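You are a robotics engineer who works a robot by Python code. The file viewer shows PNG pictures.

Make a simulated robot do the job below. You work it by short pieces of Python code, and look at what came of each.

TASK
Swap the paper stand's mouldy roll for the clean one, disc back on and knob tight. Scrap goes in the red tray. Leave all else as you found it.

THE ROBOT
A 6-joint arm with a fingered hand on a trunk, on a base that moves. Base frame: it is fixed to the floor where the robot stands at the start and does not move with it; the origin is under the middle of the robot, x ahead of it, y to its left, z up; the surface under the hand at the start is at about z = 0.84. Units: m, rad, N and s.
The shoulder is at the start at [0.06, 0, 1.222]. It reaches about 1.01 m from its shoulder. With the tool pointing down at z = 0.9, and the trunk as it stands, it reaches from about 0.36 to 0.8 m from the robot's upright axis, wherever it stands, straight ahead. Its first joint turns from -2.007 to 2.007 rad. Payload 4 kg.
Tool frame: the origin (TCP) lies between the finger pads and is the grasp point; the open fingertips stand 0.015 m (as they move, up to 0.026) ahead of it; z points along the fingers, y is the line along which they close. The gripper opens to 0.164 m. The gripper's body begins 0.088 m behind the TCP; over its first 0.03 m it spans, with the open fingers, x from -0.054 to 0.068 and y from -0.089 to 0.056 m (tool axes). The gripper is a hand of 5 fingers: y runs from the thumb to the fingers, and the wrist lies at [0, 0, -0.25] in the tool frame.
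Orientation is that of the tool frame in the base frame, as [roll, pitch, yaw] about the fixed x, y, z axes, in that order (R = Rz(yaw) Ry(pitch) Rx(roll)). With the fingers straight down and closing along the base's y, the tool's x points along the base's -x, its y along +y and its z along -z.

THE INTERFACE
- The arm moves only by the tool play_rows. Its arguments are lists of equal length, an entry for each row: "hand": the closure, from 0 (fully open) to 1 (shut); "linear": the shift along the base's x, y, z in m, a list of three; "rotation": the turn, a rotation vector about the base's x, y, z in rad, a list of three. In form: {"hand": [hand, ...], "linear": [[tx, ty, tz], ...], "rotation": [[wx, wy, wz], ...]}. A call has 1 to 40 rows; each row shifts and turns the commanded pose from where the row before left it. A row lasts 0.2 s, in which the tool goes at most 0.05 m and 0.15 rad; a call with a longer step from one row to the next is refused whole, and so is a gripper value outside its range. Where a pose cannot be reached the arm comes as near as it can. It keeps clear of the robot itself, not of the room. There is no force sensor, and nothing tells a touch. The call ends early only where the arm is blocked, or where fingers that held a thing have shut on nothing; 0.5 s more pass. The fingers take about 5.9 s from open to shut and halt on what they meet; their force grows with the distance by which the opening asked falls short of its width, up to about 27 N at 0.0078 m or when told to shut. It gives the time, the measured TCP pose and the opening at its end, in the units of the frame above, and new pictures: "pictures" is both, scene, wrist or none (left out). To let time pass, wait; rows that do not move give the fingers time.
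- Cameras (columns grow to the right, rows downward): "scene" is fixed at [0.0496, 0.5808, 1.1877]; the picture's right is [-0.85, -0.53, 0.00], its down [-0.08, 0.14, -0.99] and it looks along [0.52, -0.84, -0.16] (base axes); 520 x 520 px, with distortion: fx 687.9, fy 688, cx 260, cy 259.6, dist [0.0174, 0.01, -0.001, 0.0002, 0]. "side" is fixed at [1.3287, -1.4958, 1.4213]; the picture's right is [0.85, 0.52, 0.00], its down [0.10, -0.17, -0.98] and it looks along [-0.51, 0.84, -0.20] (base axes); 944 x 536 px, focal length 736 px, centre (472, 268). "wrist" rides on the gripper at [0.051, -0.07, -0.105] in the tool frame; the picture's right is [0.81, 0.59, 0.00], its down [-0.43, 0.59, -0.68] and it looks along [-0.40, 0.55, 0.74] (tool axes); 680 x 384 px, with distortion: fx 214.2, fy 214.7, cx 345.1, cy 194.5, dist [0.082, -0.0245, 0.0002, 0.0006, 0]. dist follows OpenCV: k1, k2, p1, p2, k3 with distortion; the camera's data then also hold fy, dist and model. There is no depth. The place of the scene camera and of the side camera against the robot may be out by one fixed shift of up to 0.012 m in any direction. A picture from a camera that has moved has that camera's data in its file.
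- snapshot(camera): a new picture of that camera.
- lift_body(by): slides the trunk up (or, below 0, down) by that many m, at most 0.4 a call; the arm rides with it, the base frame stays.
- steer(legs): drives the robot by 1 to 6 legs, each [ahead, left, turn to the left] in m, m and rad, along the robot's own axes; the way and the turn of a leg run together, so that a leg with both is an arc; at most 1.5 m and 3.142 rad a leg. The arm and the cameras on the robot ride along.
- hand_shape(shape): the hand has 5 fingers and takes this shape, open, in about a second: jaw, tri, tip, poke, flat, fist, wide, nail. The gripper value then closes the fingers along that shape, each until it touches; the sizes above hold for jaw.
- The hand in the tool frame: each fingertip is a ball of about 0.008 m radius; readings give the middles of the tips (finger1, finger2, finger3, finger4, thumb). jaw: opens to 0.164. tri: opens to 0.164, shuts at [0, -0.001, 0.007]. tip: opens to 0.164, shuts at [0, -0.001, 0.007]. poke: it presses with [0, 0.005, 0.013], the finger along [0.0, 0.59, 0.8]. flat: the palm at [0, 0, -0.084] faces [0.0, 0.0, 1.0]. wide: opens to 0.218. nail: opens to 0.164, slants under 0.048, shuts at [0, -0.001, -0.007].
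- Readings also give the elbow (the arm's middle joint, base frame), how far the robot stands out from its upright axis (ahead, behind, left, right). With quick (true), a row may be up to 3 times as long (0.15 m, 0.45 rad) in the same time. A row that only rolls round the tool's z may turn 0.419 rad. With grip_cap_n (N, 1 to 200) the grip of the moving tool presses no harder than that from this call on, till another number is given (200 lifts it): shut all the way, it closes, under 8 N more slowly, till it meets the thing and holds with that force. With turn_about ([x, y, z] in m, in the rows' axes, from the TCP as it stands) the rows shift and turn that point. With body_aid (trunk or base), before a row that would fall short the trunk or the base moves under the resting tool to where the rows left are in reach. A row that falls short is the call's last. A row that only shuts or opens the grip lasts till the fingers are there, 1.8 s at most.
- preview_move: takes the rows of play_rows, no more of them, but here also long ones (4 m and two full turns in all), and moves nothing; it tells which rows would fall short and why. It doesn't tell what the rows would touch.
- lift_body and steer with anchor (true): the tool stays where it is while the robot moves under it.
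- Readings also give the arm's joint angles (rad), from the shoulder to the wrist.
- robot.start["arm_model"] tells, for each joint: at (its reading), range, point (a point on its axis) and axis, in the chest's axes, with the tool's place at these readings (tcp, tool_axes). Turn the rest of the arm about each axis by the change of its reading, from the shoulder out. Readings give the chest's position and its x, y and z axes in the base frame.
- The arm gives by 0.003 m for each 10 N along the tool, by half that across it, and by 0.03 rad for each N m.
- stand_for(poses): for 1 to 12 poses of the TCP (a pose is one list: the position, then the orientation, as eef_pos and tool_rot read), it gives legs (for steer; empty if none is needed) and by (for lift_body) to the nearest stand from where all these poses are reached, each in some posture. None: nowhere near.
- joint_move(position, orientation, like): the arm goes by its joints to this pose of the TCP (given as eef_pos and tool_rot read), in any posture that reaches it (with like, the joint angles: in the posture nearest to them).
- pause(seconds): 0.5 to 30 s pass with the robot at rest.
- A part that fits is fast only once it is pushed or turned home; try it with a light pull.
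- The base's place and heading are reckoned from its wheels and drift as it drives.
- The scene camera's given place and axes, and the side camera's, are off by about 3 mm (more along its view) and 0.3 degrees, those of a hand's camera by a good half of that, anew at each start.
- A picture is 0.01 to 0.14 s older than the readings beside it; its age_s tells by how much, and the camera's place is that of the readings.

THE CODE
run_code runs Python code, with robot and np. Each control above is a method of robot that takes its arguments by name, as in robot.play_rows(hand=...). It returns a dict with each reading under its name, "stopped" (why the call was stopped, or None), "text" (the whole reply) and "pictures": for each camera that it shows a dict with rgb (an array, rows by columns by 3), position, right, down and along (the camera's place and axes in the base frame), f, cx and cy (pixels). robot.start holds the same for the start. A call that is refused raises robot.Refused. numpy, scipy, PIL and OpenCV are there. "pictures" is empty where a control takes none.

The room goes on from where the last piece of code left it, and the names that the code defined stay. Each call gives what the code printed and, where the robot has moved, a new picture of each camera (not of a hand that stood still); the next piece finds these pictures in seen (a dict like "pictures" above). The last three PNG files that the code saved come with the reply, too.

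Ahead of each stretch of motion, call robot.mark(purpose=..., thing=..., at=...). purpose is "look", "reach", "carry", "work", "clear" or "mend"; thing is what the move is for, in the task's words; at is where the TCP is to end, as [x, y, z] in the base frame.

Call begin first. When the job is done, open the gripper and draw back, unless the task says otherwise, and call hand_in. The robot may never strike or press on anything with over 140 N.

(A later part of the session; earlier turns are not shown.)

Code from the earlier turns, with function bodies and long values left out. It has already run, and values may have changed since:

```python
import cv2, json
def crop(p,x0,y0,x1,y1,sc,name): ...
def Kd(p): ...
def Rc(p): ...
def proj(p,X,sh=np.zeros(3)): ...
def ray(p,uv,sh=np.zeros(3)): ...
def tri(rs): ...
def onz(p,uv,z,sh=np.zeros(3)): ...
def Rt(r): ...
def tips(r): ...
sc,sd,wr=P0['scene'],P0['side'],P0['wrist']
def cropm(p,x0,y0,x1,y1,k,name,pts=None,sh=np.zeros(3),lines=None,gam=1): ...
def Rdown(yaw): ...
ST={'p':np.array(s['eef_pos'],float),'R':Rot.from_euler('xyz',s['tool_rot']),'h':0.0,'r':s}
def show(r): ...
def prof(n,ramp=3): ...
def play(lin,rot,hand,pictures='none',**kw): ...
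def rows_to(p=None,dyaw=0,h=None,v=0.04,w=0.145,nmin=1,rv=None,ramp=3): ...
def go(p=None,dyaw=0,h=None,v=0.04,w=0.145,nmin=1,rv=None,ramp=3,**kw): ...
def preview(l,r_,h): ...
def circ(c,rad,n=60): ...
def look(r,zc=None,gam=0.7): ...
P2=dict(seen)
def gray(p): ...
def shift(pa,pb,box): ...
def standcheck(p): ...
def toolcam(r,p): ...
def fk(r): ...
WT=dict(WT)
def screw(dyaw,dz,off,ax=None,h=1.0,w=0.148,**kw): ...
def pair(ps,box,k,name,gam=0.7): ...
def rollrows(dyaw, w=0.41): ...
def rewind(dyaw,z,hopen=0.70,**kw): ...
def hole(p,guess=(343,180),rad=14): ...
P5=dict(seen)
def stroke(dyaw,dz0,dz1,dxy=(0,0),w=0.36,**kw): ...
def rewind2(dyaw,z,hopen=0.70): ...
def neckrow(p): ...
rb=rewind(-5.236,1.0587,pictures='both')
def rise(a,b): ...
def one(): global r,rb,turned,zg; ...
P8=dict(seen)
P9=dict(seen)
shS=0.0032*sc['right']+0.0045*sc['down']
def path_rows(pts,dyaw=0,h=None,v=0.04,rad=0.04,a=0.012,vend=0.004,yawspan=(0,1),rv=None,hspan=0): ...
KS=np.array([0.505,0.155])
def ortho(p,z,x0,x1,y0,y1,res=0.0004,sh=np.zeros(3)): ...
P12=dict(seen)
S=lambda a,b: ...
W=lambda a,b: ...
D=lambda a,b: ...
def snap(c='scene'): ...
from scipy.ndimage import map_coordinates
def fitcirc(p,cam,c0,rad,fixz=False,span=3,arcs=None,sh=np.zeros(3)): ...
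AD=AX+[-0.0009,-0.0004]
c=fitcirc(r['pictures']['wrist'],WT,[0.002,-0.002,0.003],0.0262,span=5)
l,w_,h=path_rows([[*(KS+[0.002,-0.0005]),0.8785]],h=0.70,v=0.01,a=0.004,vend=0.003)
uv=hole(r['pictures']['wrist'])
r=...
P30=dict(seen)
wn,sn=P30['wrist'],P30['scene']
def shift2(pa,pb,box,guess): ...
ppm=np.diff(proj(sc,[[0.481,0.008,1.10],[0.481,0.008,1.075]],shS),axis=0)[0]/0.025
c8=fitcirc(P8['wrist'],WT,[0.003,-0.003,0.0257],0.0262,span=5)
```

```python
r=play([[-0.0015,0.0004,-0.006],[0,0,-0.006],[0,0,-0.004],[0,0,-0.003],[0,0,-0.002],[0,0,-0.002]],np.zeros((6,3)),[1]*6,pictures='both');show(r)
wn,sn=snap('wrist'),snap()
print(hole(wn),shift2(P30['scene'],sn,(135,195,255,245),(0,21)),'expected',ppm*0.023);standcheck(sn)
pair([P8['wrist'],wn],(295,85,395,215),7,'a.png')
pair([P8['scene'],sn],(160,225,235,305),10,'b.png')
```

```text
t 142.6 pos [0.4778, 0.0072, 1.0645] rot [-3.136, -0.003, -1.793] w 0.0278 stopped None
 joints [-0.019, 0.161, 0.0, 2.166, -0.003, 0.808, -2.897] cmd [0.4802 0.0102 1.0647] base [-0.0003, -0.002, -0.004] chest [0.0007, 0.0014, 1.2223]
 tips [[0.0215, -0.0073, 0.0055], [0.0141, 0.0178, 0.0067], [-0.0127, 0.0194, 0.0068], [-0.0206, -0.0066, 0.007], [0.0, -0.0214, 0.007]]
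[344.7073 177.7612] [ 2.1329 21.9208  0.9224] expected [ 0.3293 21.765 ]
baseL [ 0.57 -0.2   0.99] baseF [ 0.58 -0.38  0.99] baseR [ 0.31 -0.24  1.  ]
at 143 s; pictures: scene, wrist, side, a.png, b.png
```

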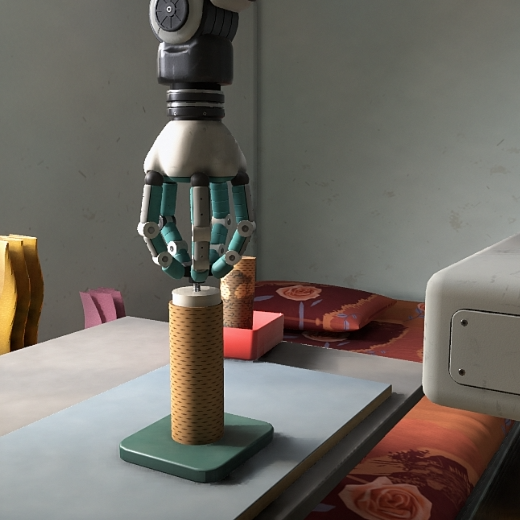

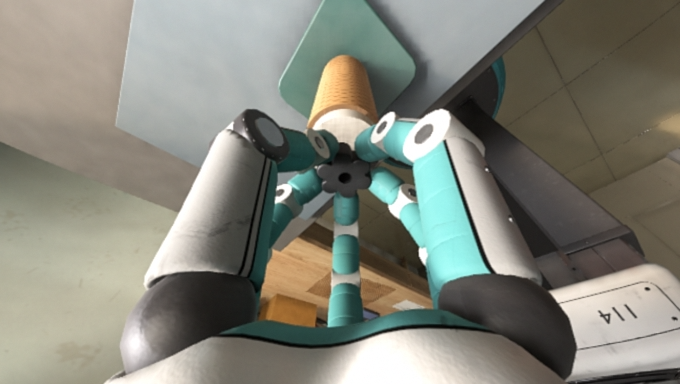

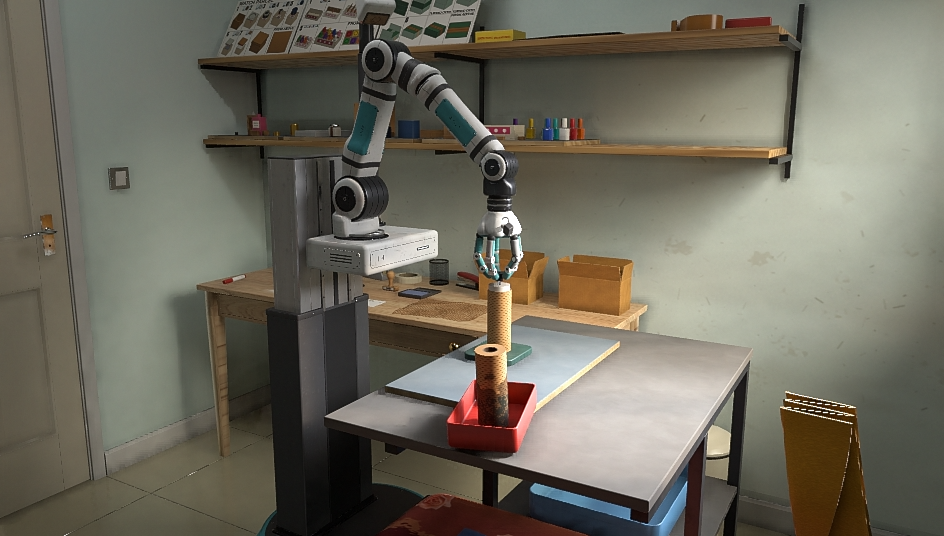

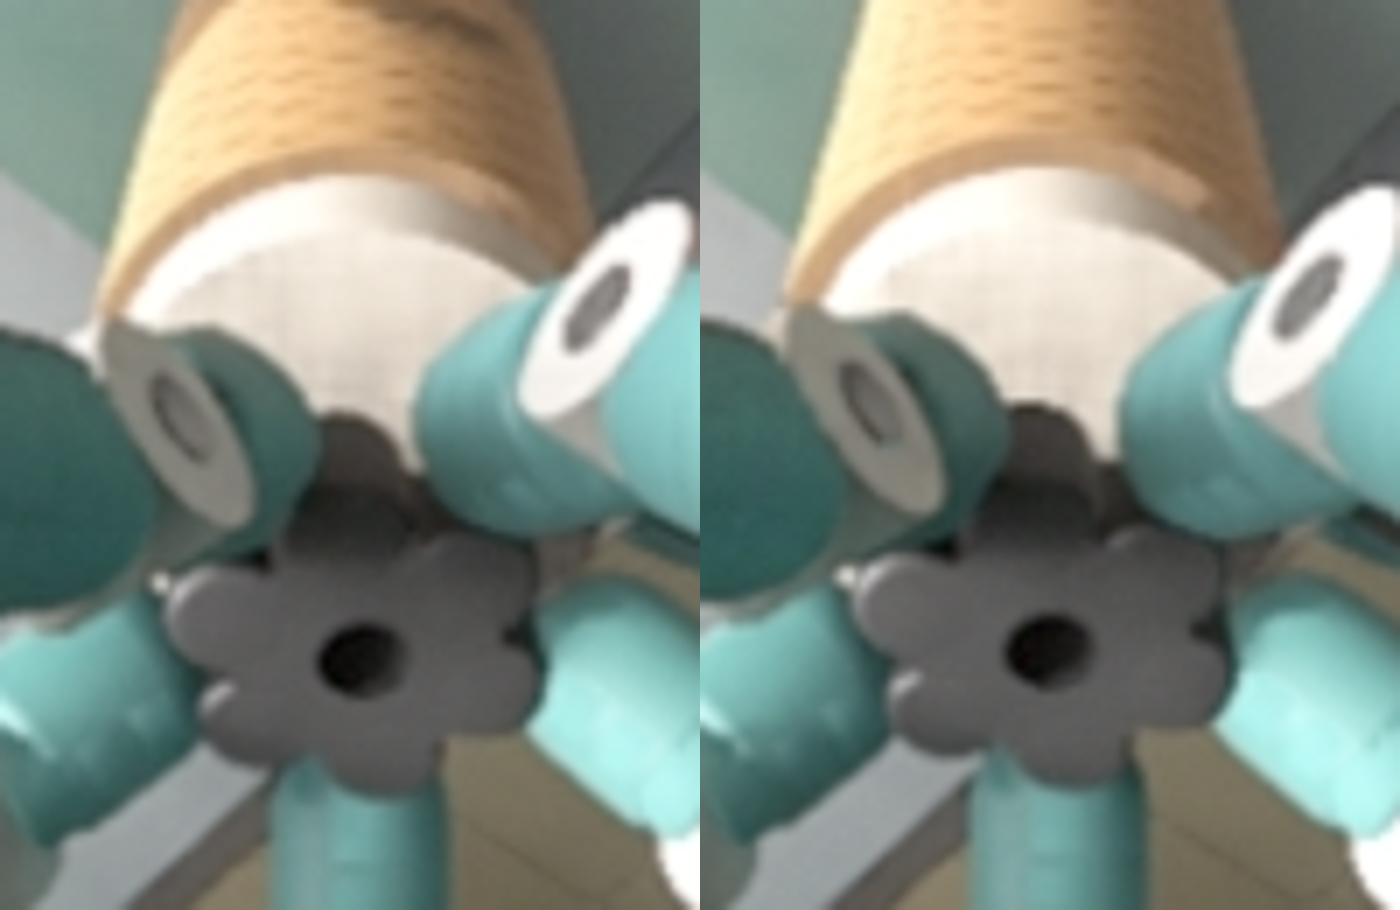

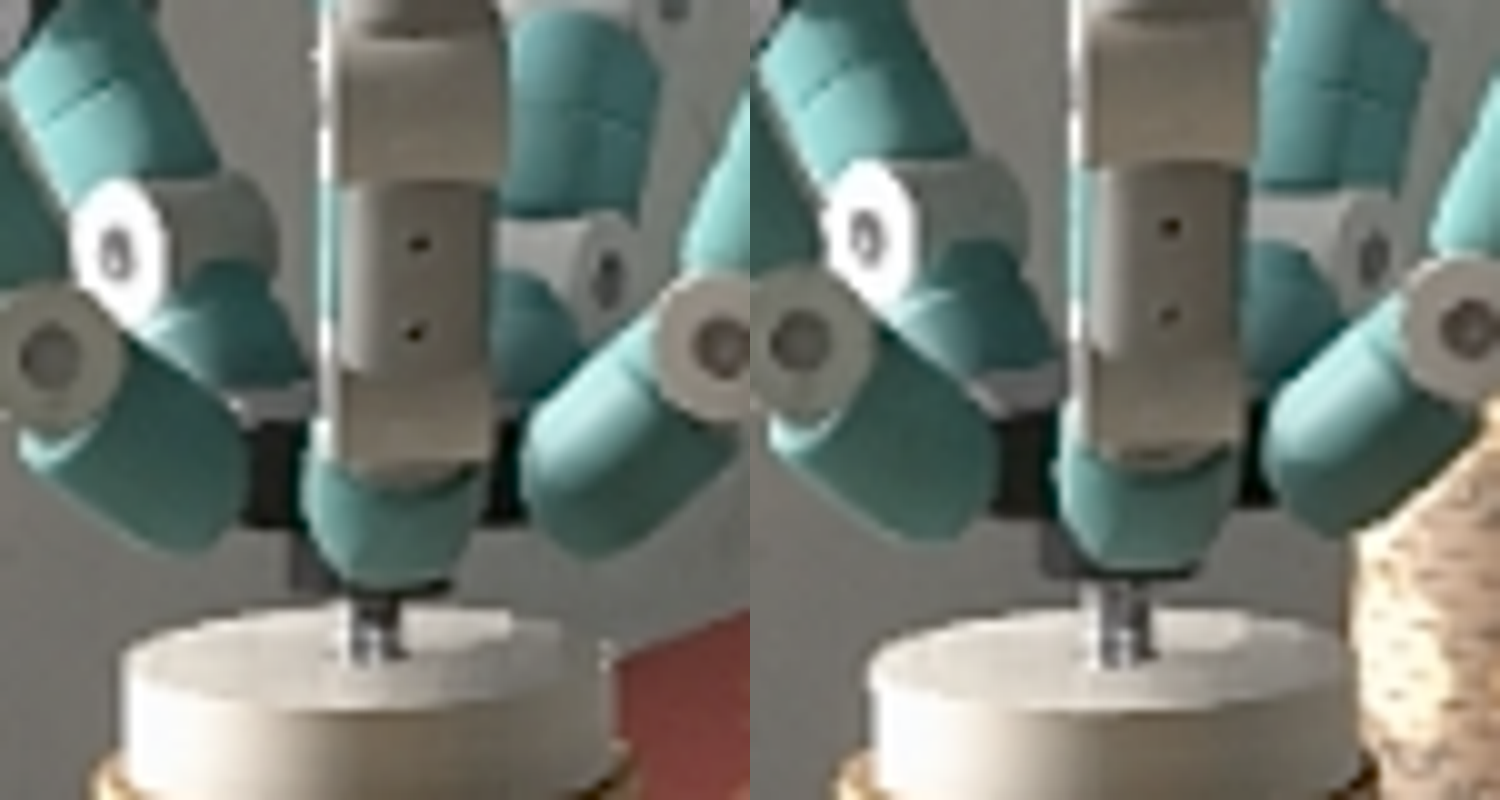

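```python
P31=dict(seen)
robot.mark(purpose='work',thing='knob',at=[0.48,0.009,1.056])
ra=play([[0,0,-0.0025],[0,0,-0.002],[0,0,-0.002]],np.zeros((3,3)),[1]*3,pictures='both');sa=snap()
BOX=(150,30,240,92)
print('press',shift2(P31['scene'],sa,BOX,(0,5)),ra['eef_pos'])
AX=np.array([0.4813,0.0103])
r=screw(-5.76,-0.0012,(-0.0003,-0.0011),pictures='both');show(r)
wn,sn=snap('wrist'),snap()
print('sink',shift2(sa,sn,BOX,(0,1)),hole(ra['pictures']['wrist']),hole(wn));standcheck(sn)
pair([sc,sa,sn],(165,255,230,320),8,'c.png')
```

```text
press [-0.4032  5.268   0.994 ] [0.4784, 0.0091, 1.0597]
t 151.5 pos [0.4795, 0.0083, 1.0584] rot [3.14, 0.001, -1.265] w 0.0282 stopped None
 joints [-0.016, 0.176, 0.0, 2.164, 0.0, 0.799, 2.852] cmd [0.4803 0.0097 1.057 ] base [-0.0003, -0.002, -0.004] chest [0.0008, 0.0014, 1.2223]
 tips [[0.0221, -0.0071, 0.0062], [0.0141, 0.0178, 0.0067], [-0.0123, 0.0196, 0.0061], [-0.0206, -0.0066, 0.007], [-0.0005, -0.0208, 0.0057]]
sink [-0.4756  1.4345  0.9943] [344.7953 177.6998] [344.9928 177.6534]
baseL [ 0.56 -0.17  0.99] baseF [ 0.6  -0.37  0.99] baseR [ 0.27 -0.2   1.  ]
at 151 s; pictures: scene, wrist, side, c.png
```

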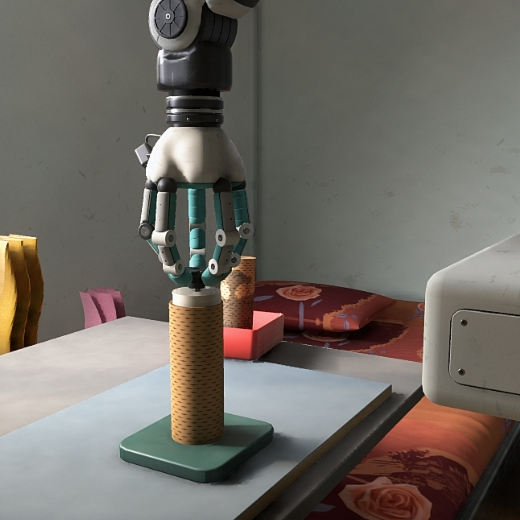

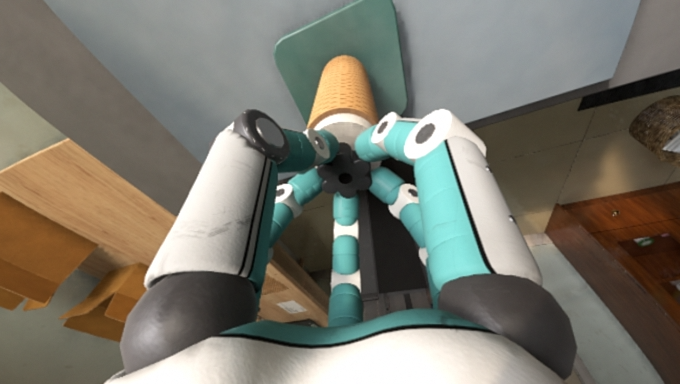

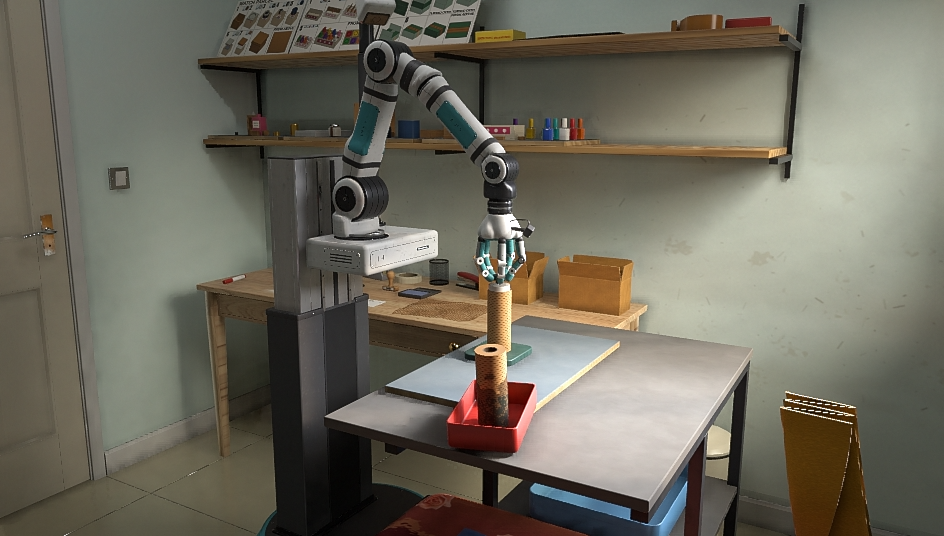

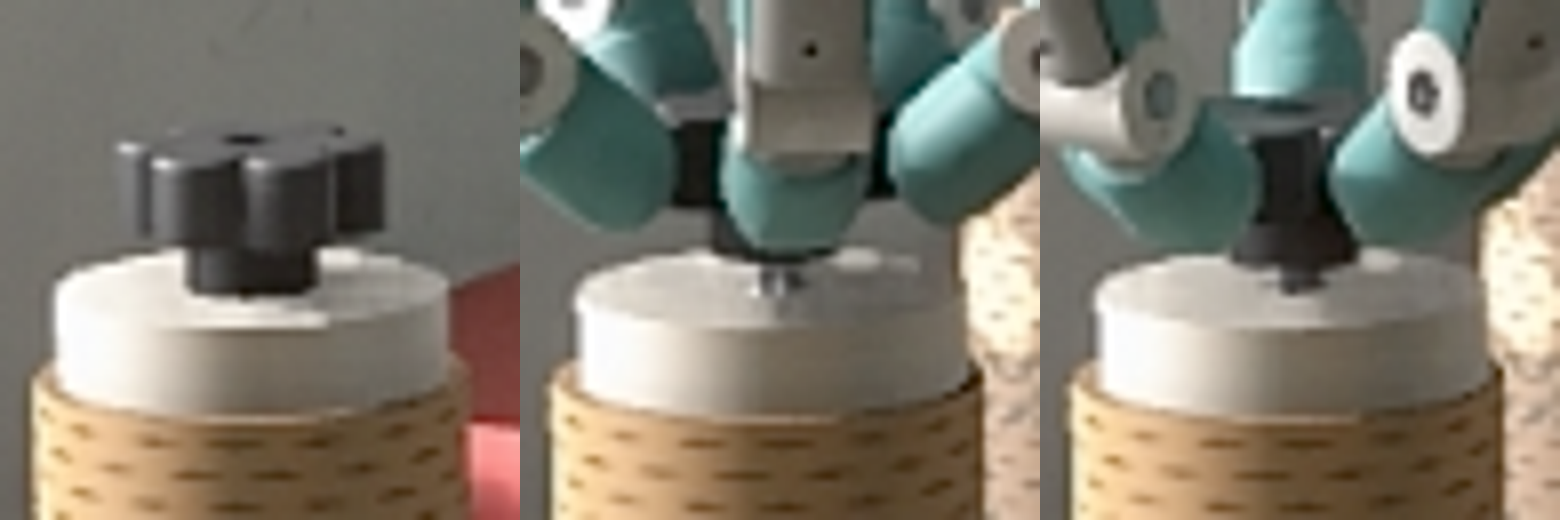

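```python
P32=dict(seen);tin=5.76;zg=1.0588
def neckv(p):
    g=gray(p)[:,:];a=(g[283:297,189:192].mean(1)+g[283:297,202:204].mean(1))/2
    lo=a[:3].mean();hi=a[10:12].mean();i=np.argmax(a>(lo+hi)/2);return round(283+i-1+((lo+hi)/2-a[i-1])/(a[i]-a[i-1]),2)
print(neckv(sc),neckv(P2['scene']),neckv(P5['scene']),neckv(P32['scene']))
def tight(ang,z,dz,**kw):
    global r,rb,tin
    robot.mark(purpose='work',thing='knob',at=[0.48,0.009,z-0.002])
    rb=rewind(5.236,z,pictures='both')
    r=stroke(-ang,dz*0.6,dz*0.4,pictures='both',**kw);tin+=ang
    print('turns',tin/2/np.pi,'sink',rise(rb,r),r['eef_pos'],r['joint angles'][-1],r['grip_width'],hole(rb['pictures']['wrist']),hole(r['pictures']['wrist']),'neck',neckv(r['pictures']['scene']),r['stopped'])
    standcheck(r['pictures']['scene'])
    return r['pictures']
A=tight(5.236,1.0588,-0.0014)
if neckv(A['scene'])<neckv(P2['scene'])-1.6 and not r['stopped']:
    B=tight(5.236,1.0578,-0.0014)
pair([P2['scene'],A['scene'],r['pictures']['scene']],(165,255,230,320),8,'c.png')
pair([rb['pictures']['wrist'],r['pictures']['wrist']],(295,120,395,220),7,'a.png')
```

```text
291.54 291.38 290.47 287.85
turns 1.750067754238481 sink [-1.1   1.54  1.  ] [0.4804, 0.0086, 1.058] 2.854 0.0291 [345.0144 177.098 ] [346.931  177.0388] neck 288.85 None
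baseL [ 0.54 -0.17  1.  ] baseF [ 0.6  -0.33  0.99] baseR [ 0.29 -0.19  1.  ] 
turns 2.583403036267645 sink [-0.61  1.57  0.99] [0.479, 0.0073, 1.0572] 2.854 0.0288 [345.5985 176.2022] [345.86  176.424] neck 289.74 None
baseL [ 0.52 -0.14  1.  ] baseF [ 0.61 -0.34  0.99] baseR [ 0.3  -0.18  1.  ]
at 171 s; pictures: scene, wrist, side, c.png, a.png
```

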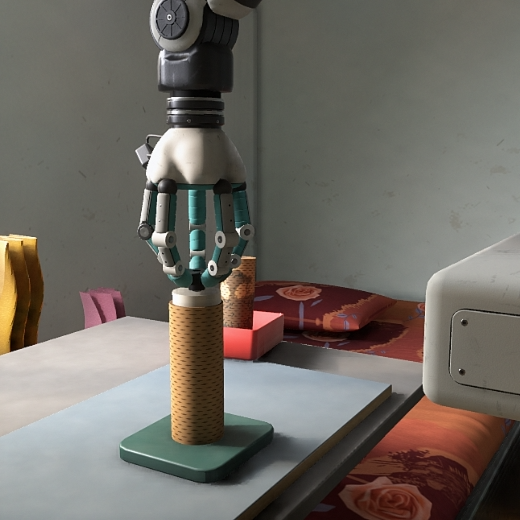

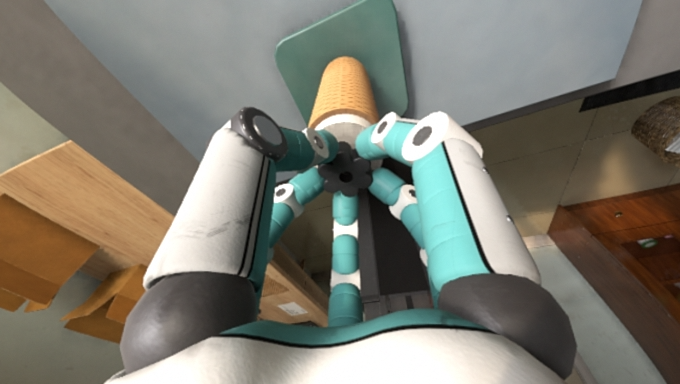

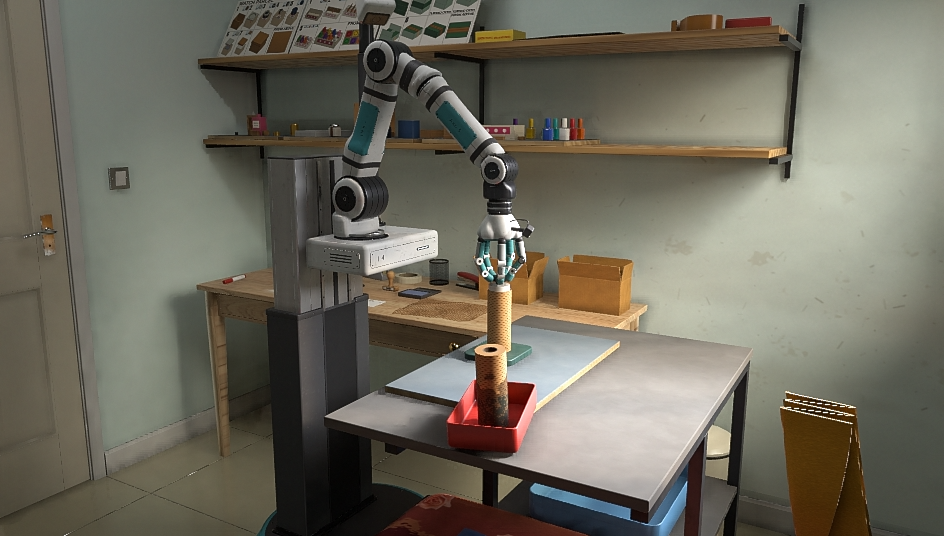

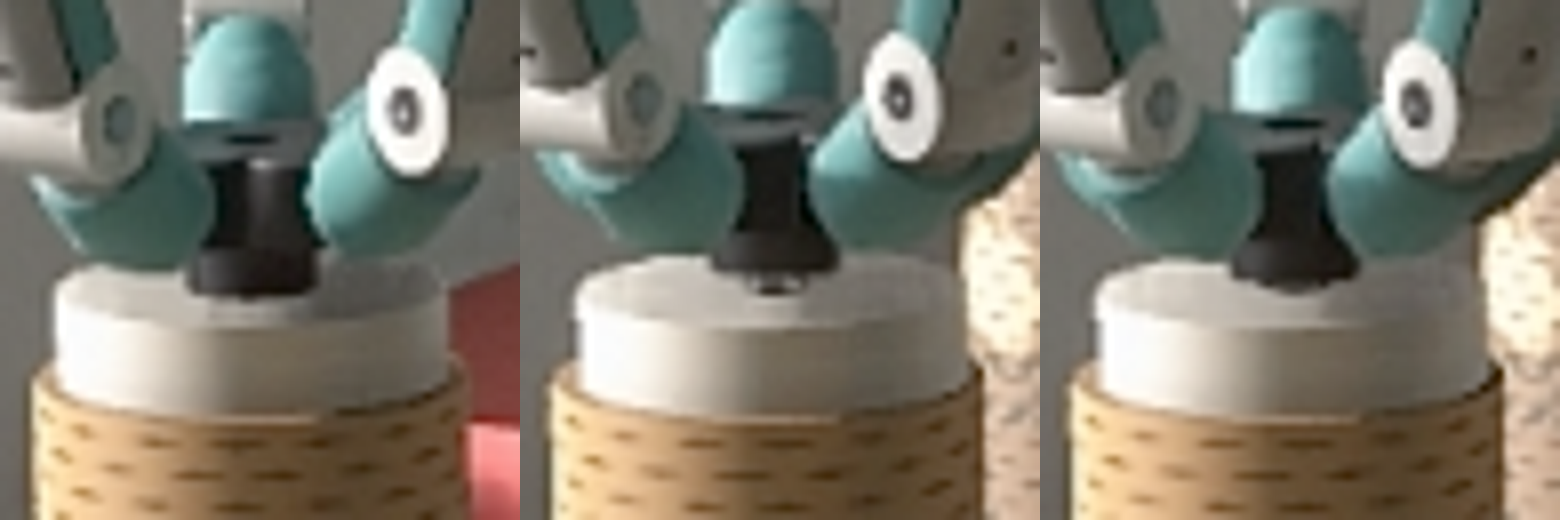

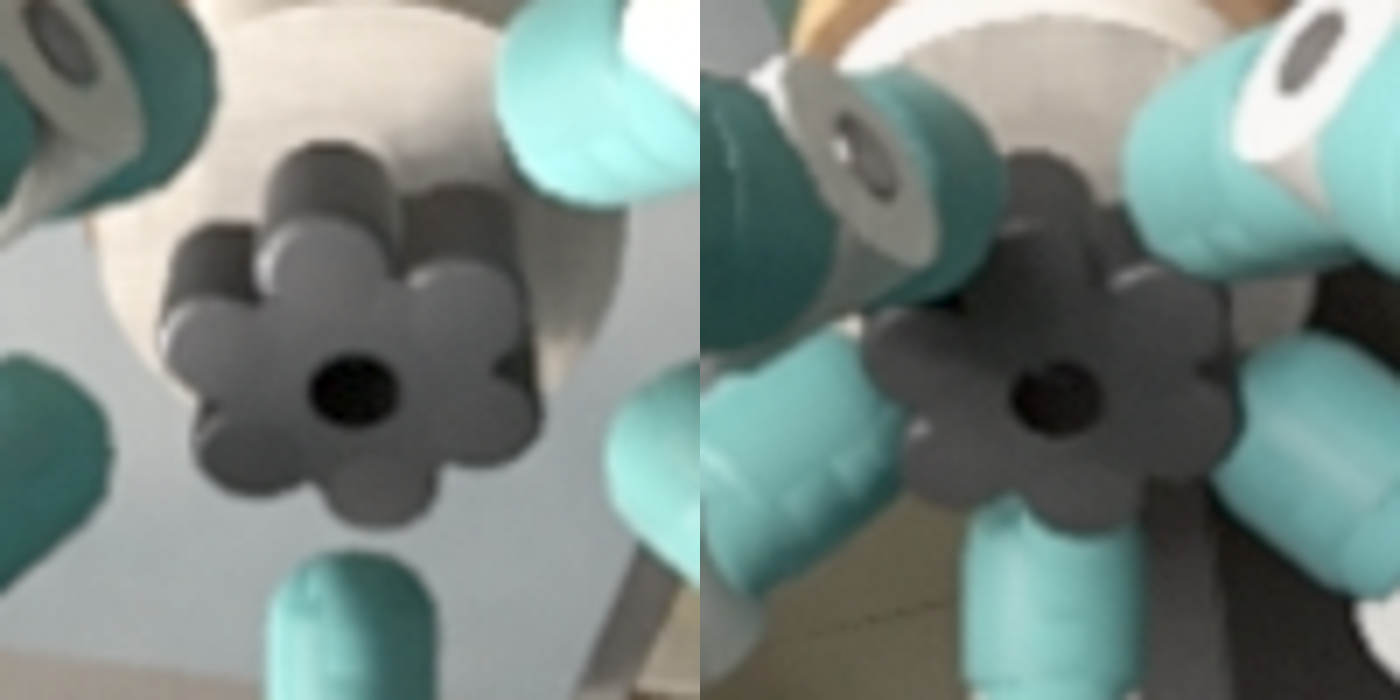

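```python
A=tight(5.236,1.0555,-0.0014)
B=tight(2.3,1.0541,-0.0012,grip_cap_n=14)
pair([P2['scene'],A['scene'],r['pictures']['scene']],(165,255,230,320),8,'c.png')
pair([rb['pictures']['wrist'],r['pictures']['wrist']],(295,120,395,220),7,'a.png')
```

```text
turns 3.4167383182968094 sink [0.31 2.09 1.  ] [0.4789, 0.0087, 1.0543] 2.861 0.0316 [345.2281 177.2021] [345.5984 177.2849] neck 290.74 None
baseL [ 0.54 -0.14  1.  ] baseF [ 0.57 -0.3   0.99] baseR [ 0.26 -0.17  1.  ] 
turns 3.7827946874081686 sink [-1.74  1.62  0.99] [0.4794, 0.0078, 1.0549] -0.077 0.0293 [345.3839 178.7221] [345.6853 179.85  ] neck 291.29 None
baseL [ 0.53 -0.14  1.  ] baseF [ 0.58 -0.32  0.99] baseR [ 0.27 -0.17  1.  ]
at 189 s; pictures: scene, wrist, side, c.png, a.png
```

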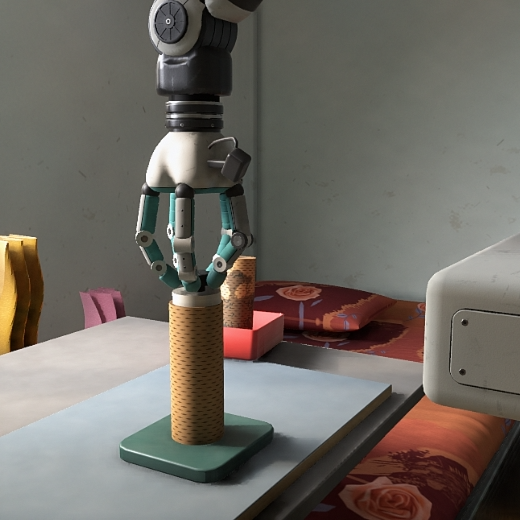

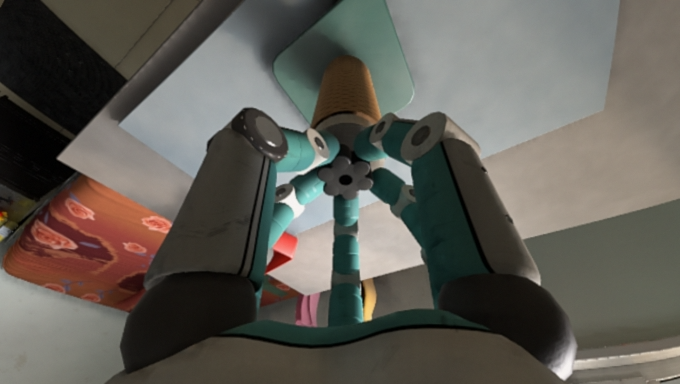

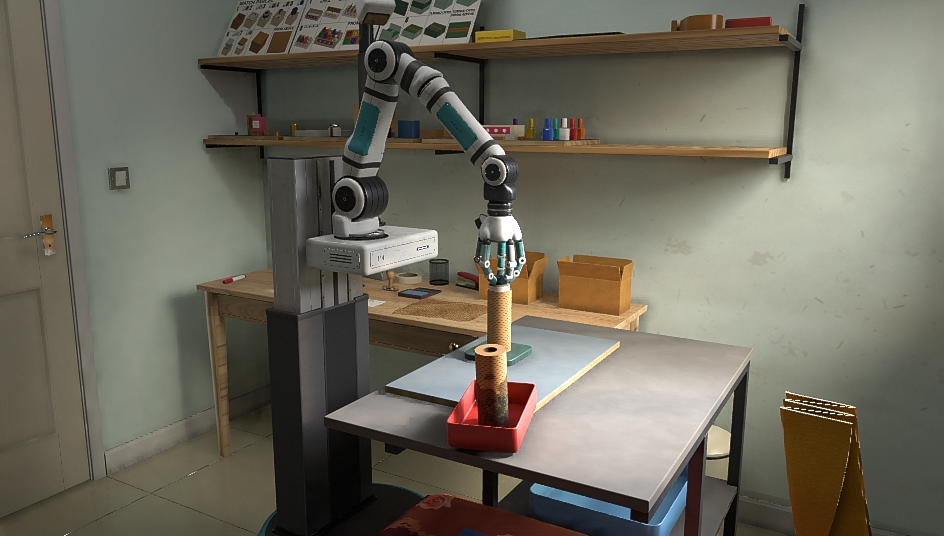

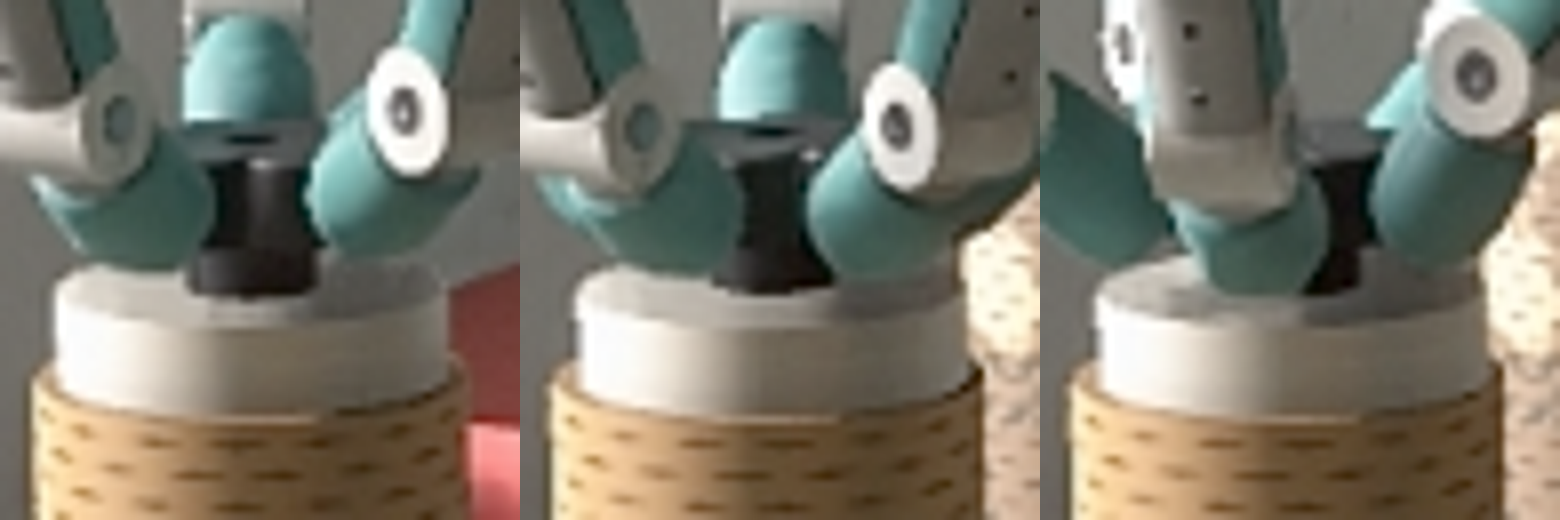

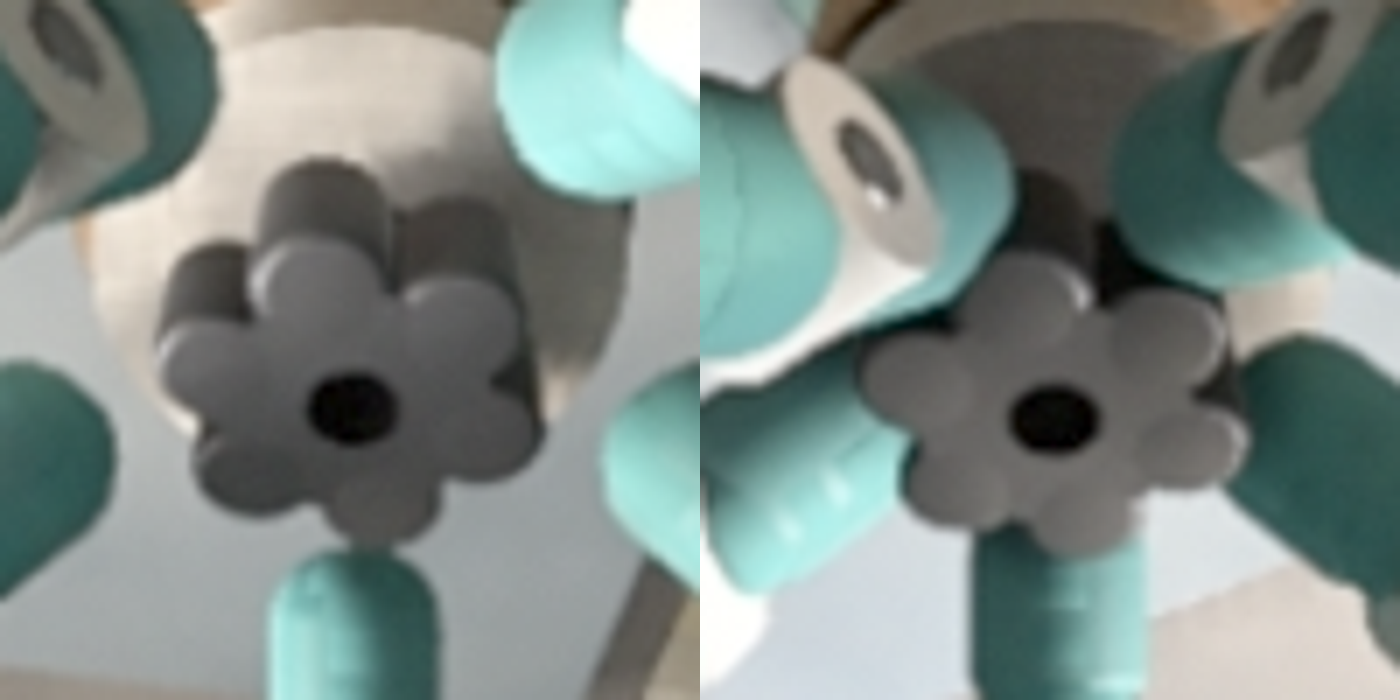

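```python
def kpatch(p):
    q=dict(WT);q['rgb']=p['rgb'];c=onz(WT,hole(p),0.0)
    a=ortho(q,0.0,c[0]-0.022,c[0]+0.02199,c[1]-0.02199,c[1]+0.022,res=0.0002);return a
def kang(p):
    a=kpatch(p).astype(np.float32);a=np.log(a+15);a=cv2.GaussianBlur(a,(0,0),2)
    gx=cv2.Sobel(a,-1,1,0);gy=cv2.Sobel(a,-1,0,1);best=[]
    for th in np.radians(np.arange(0,60,0.5)):
        A=th+np.arange(6)[:,None]*np.pi/3;B=A+np.radians(np.linspace(-80,80,21))[None]
        u=110+(0.0122*np.cos(A)+0.0053*np.cos(B))/0.0002;v=110+(0.0122*np.sin(A)+0.0053*np.sin(B))/0.0002
        g=np.stack([map_coordinates(gx[...,k],[v,u],order=1)*np.cos(B)+map_coordinates(gy[...,k],[v,u],order=1)*np.sin(B) for k in range(3)],-1)
        best.append(np.sqrt(np.linalg.norm(g,axis=-1)).sum())
    return np.argmax(best)*0.5
S0=snap();W0=snap('wrist');j0=r['joint angles'][-1];t0=tin;a0=kang(W0);print(a0,kang(rb['pictures']['wrist']))
def state():
    sn,wn=snap(),snap('wrist')
    b=shift(S0,sn,(190,462,230,490));bl=shift(S0,sn,(112,435,140,470));ro=shift(S0,sn,(182,330,212,400));a=kang(wn)
    lag=j0+(tin-t0)-r['joint angles'][-1]
    print('turns %.3f'%(tin/2/np.pi),'baseF',b,'baseL',bl,'roll',ro,'knob',a,'j7 lag %.3f'%lag,r['grip_width'],hole(wn))
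    return b,bl,a,lag
for i in range(11):
    r=play([[0,0,-0.00005]]*2,[[0,0,-0.09]]*2,[1,1]);tin+=0.18
    b,bl,a,lag=state()
    if r['stopped'] or b is None or bl is None or abs(b[0])>0.6 or abs(bl[1])>0.6 or abs((a-a0+30)%60-30)>3.5 or lag>0.012: break
pair([W0,snap('wrist')],(295,120,395,220),7,'a.png')
pair([S0,snap()],(110,250,285,490),4,'b.png')
```

```text
6.5 8.5
turns 3.811 baseF [-0.02 -0.    1.  ] baseL [-0.01 -0.    1.  ] roll [-0.01  0.    1.  ] knob 6.5 j7 lag -0.010 0.0294 [345.9859 180.233 ]
turns 3.840 baseF [-0.02  0.02  1.  ] baseL [-0.02 -0.01  1.  ] roll [-0.03  0.01  1.  ] knob 5.0 j7 lag -0.012 0.0293 [346.2891 180.8699]
turns 3.869 baseF [0.   0.03 1.  ] baseL [-0.03 -0.01  1.  ] roll [-0.02  0.02  1.  ] knob 6.5 j7 lag -0.005 0.0292 [346.7885 181.1949]
turns 3.897 baseF [-0.03  0.03  1.  ] baseL [-0.03 -0.01  1.  ] roll [-0.01  0.02  1.  ] knob 4.0 j7 lag -0.010 0.0291 [346.9806 181.0832]
turns 3.926 baseF [-0.01  0.02  1.  ] baseL [-0.01 -0.01  1.  ] roll [-0.01  0.01  1.  ] knob 4.0 j7 lag -0.010 0.0289 [347.1905 180.6815]
turns 3.955 baseF [-0.01  0.02  1.  ] baseL [-0.03 -0.01  1.  ] roll [-0.02  0.02  1.  ] knob 4.0 j7 lag -0.015 0.0289 [347.2486 180.4446]
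turns 3.983 baseF [-0.01  0.02  1.  ] baseL [-0.02  0.    1.  ] roll [-0.01  0.03  1.  ] knob 7.5 j7 lag -0.013 0.0289 [347.0896 179.8961]
turns 4.012 baseF [-0.02  0.01  1.  ] baseL [-0.03 -0.01  1.  ] roll [0.01 0.03 1.  ] knob 6.0 j7 lag -0.009 0.0295 [346.6367 180.2567]
turns 4.041 baseF [-0.02  0.01  1.  ] baseL [0. 0. 1.] roll [-0.09  0.05  1.  ] knob 5.0 j7 lag -0.003 0.0289 [347.3677 180.5684]
turns 4.069 baseF [-0.02  0.02  1.  ] baseL [0.01 0.   1.  ] roll [-0.13  0.04  1.  ] knob 5.0 j7 lag -0.008 0.0288 [347.7218 180.5354]
turns 4.098 baseF [0.01 0.04 1.  ] baseL [0.01 0.   1.  ] roll [-0.15  0.06  1.  ] knob 5.0 j7 lag -0.003 0.0284 [347.1372 180.1864]
at 197 s; pictures: scene, wrist, side, a.png, b.png
```

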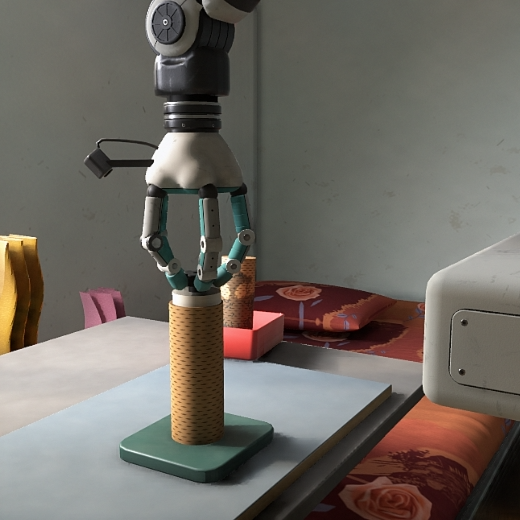

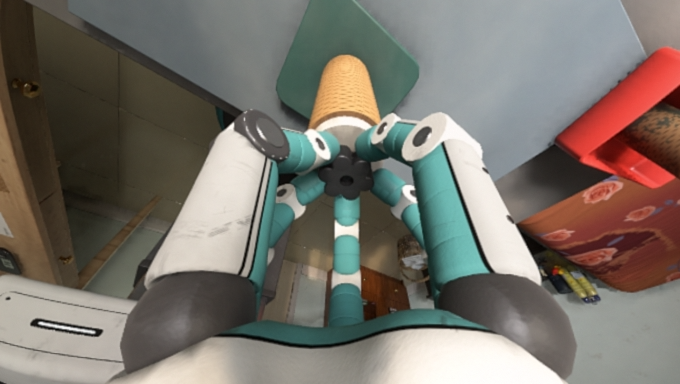

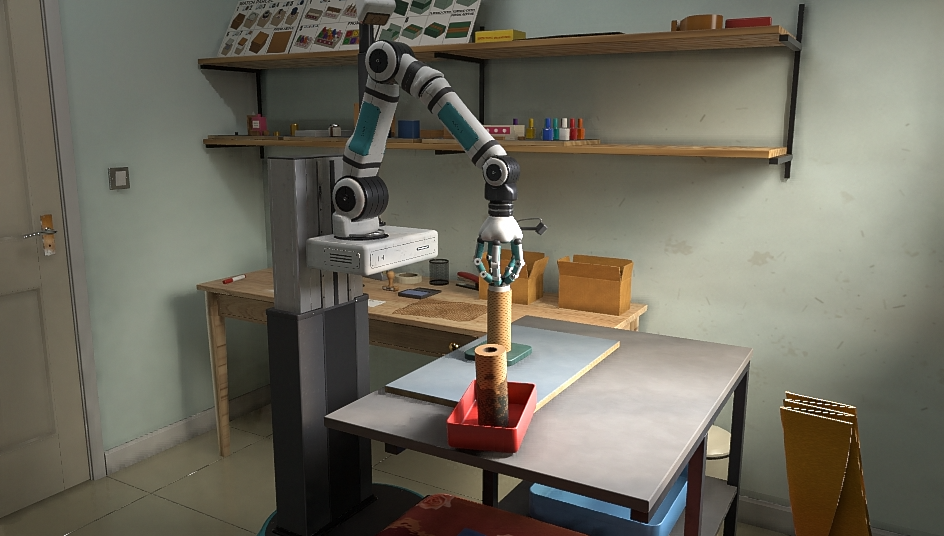

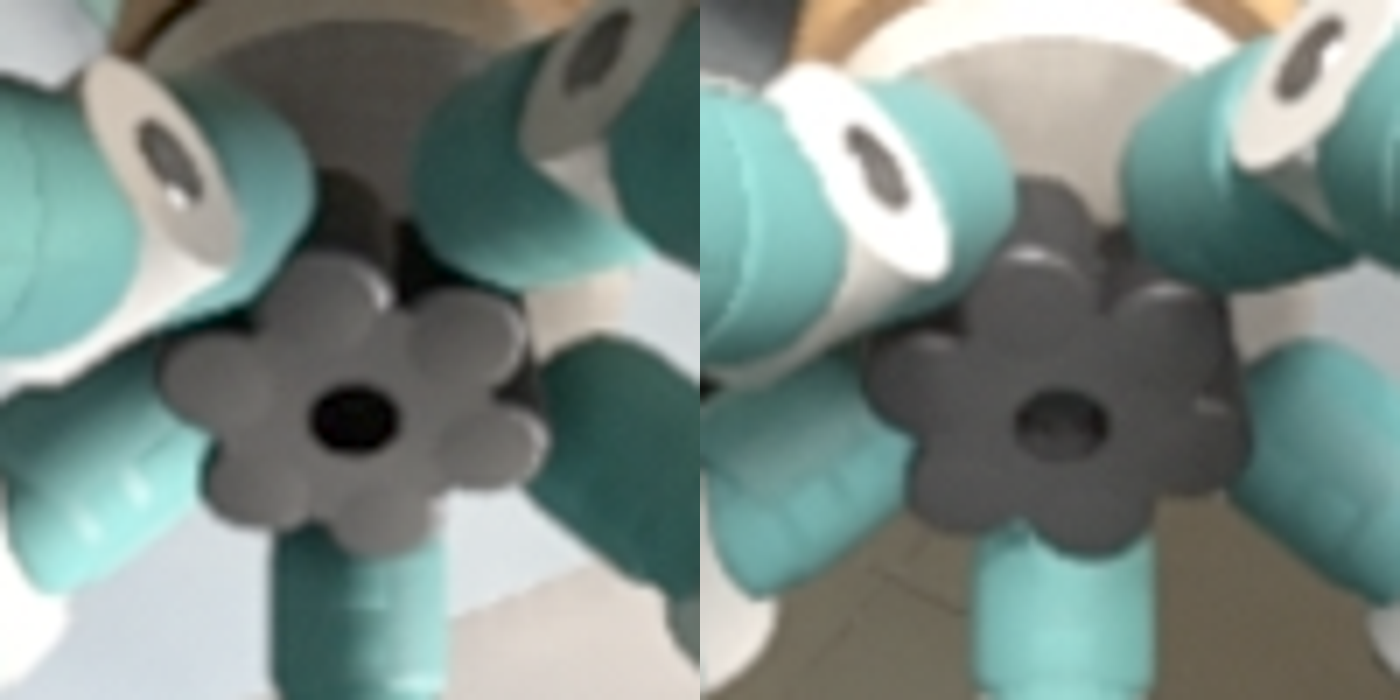

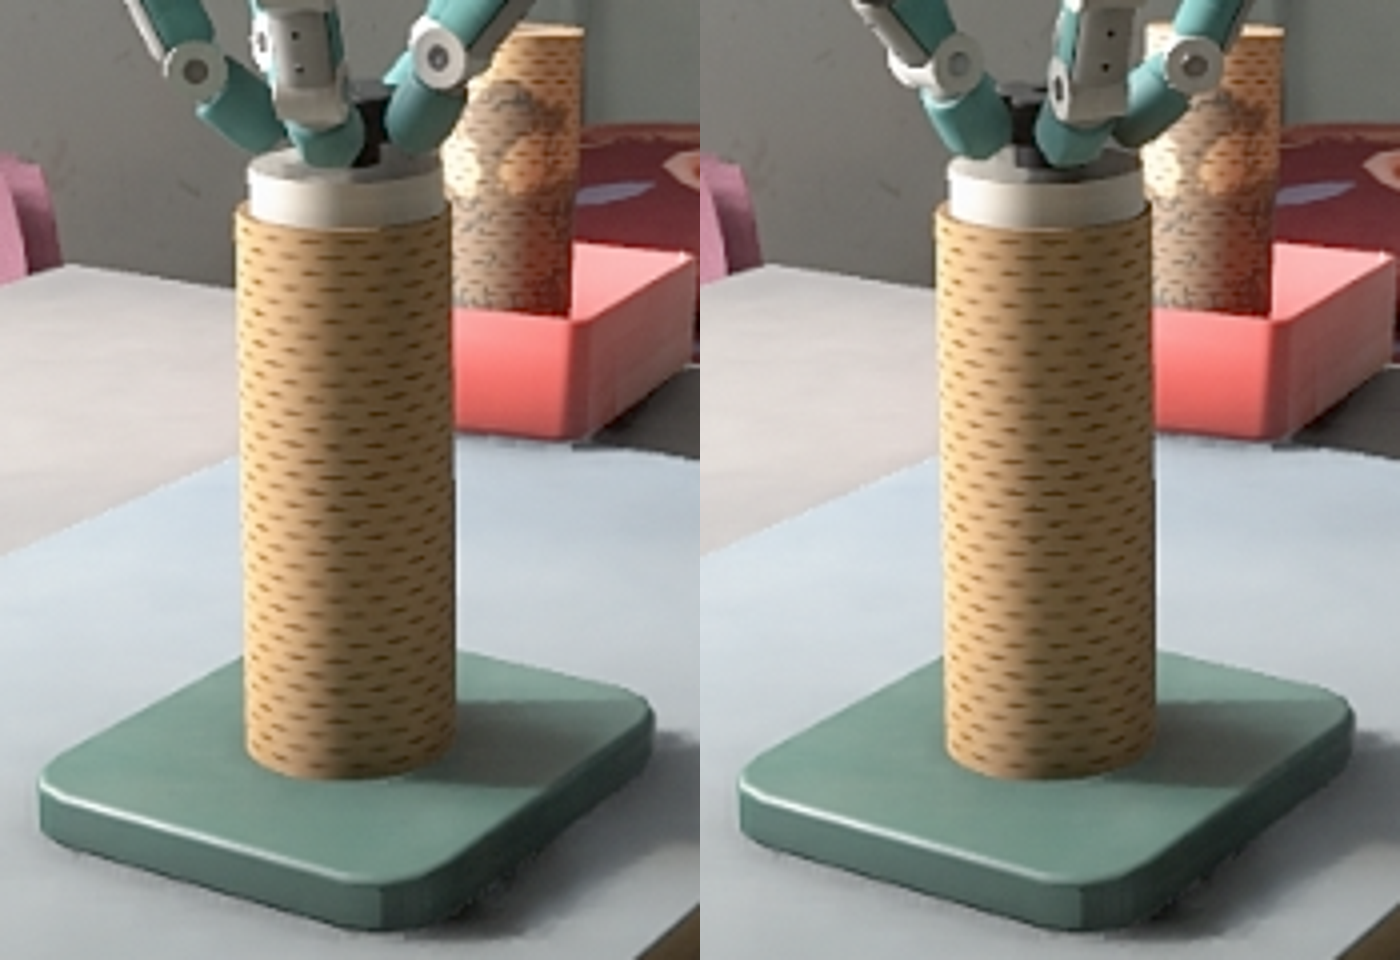

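```python
print(r['joint angles'])
for i in range(5):
    r=play([[0,0,-0.00005]]*2,[[0,0,-0.1]]*2,[1,1]);tin+=0.2
    b,bl,a,lag=state()
    if r['stopped'] or b is None or bl is None or abs(b[0])>0.6 or abs(bl[1])>0.6 or abs((a-a0+30)%60-30)>4.5 or lag>0.012: break
show(r)
pair([W0,snap('wrist')],(295,120,395,220),7,'a.png')
pair([P2['scene'],S0,snap()],(165,255,230,320),8,'c.png')
```

```text
[-0.021, 0.192, 0.0, 2.161, -0.007, 0.792, 1.906]
turns 4.130 baseF [-0.    0.03  1.  ] baseL [0.02 0.02 1.  ] roll [-0.21  0.09  1.  ] knob 11.5 j7 lag -0.011 0.0282 [346.5001 180.0734]
t 198.1 pos [0.4803, 0.0087, 1.054] rot [3.132, 0.004, -0.513] w 0.0282 stopped None
 joints [-0.023, 0.195, 0.0, 2.157, -0.009, 0.796, 2.114] cmd [0.4813 0.0103 1.0517] base [-0.0003, -0.002, -0.004] chest [0.0003, 0.0013, 1.2223]
 tips [[0.0213, -0.0057, 0.007], [0.0143, 0.0186, 0.006], [-0.0124, 0.0187, 0.0066], [-0.0207, -0.0049, 0.0058], [0.0, -0.0212, 0.0057]]
at 198 s; pictures: scene, wrist, side, a.png, c.png
```

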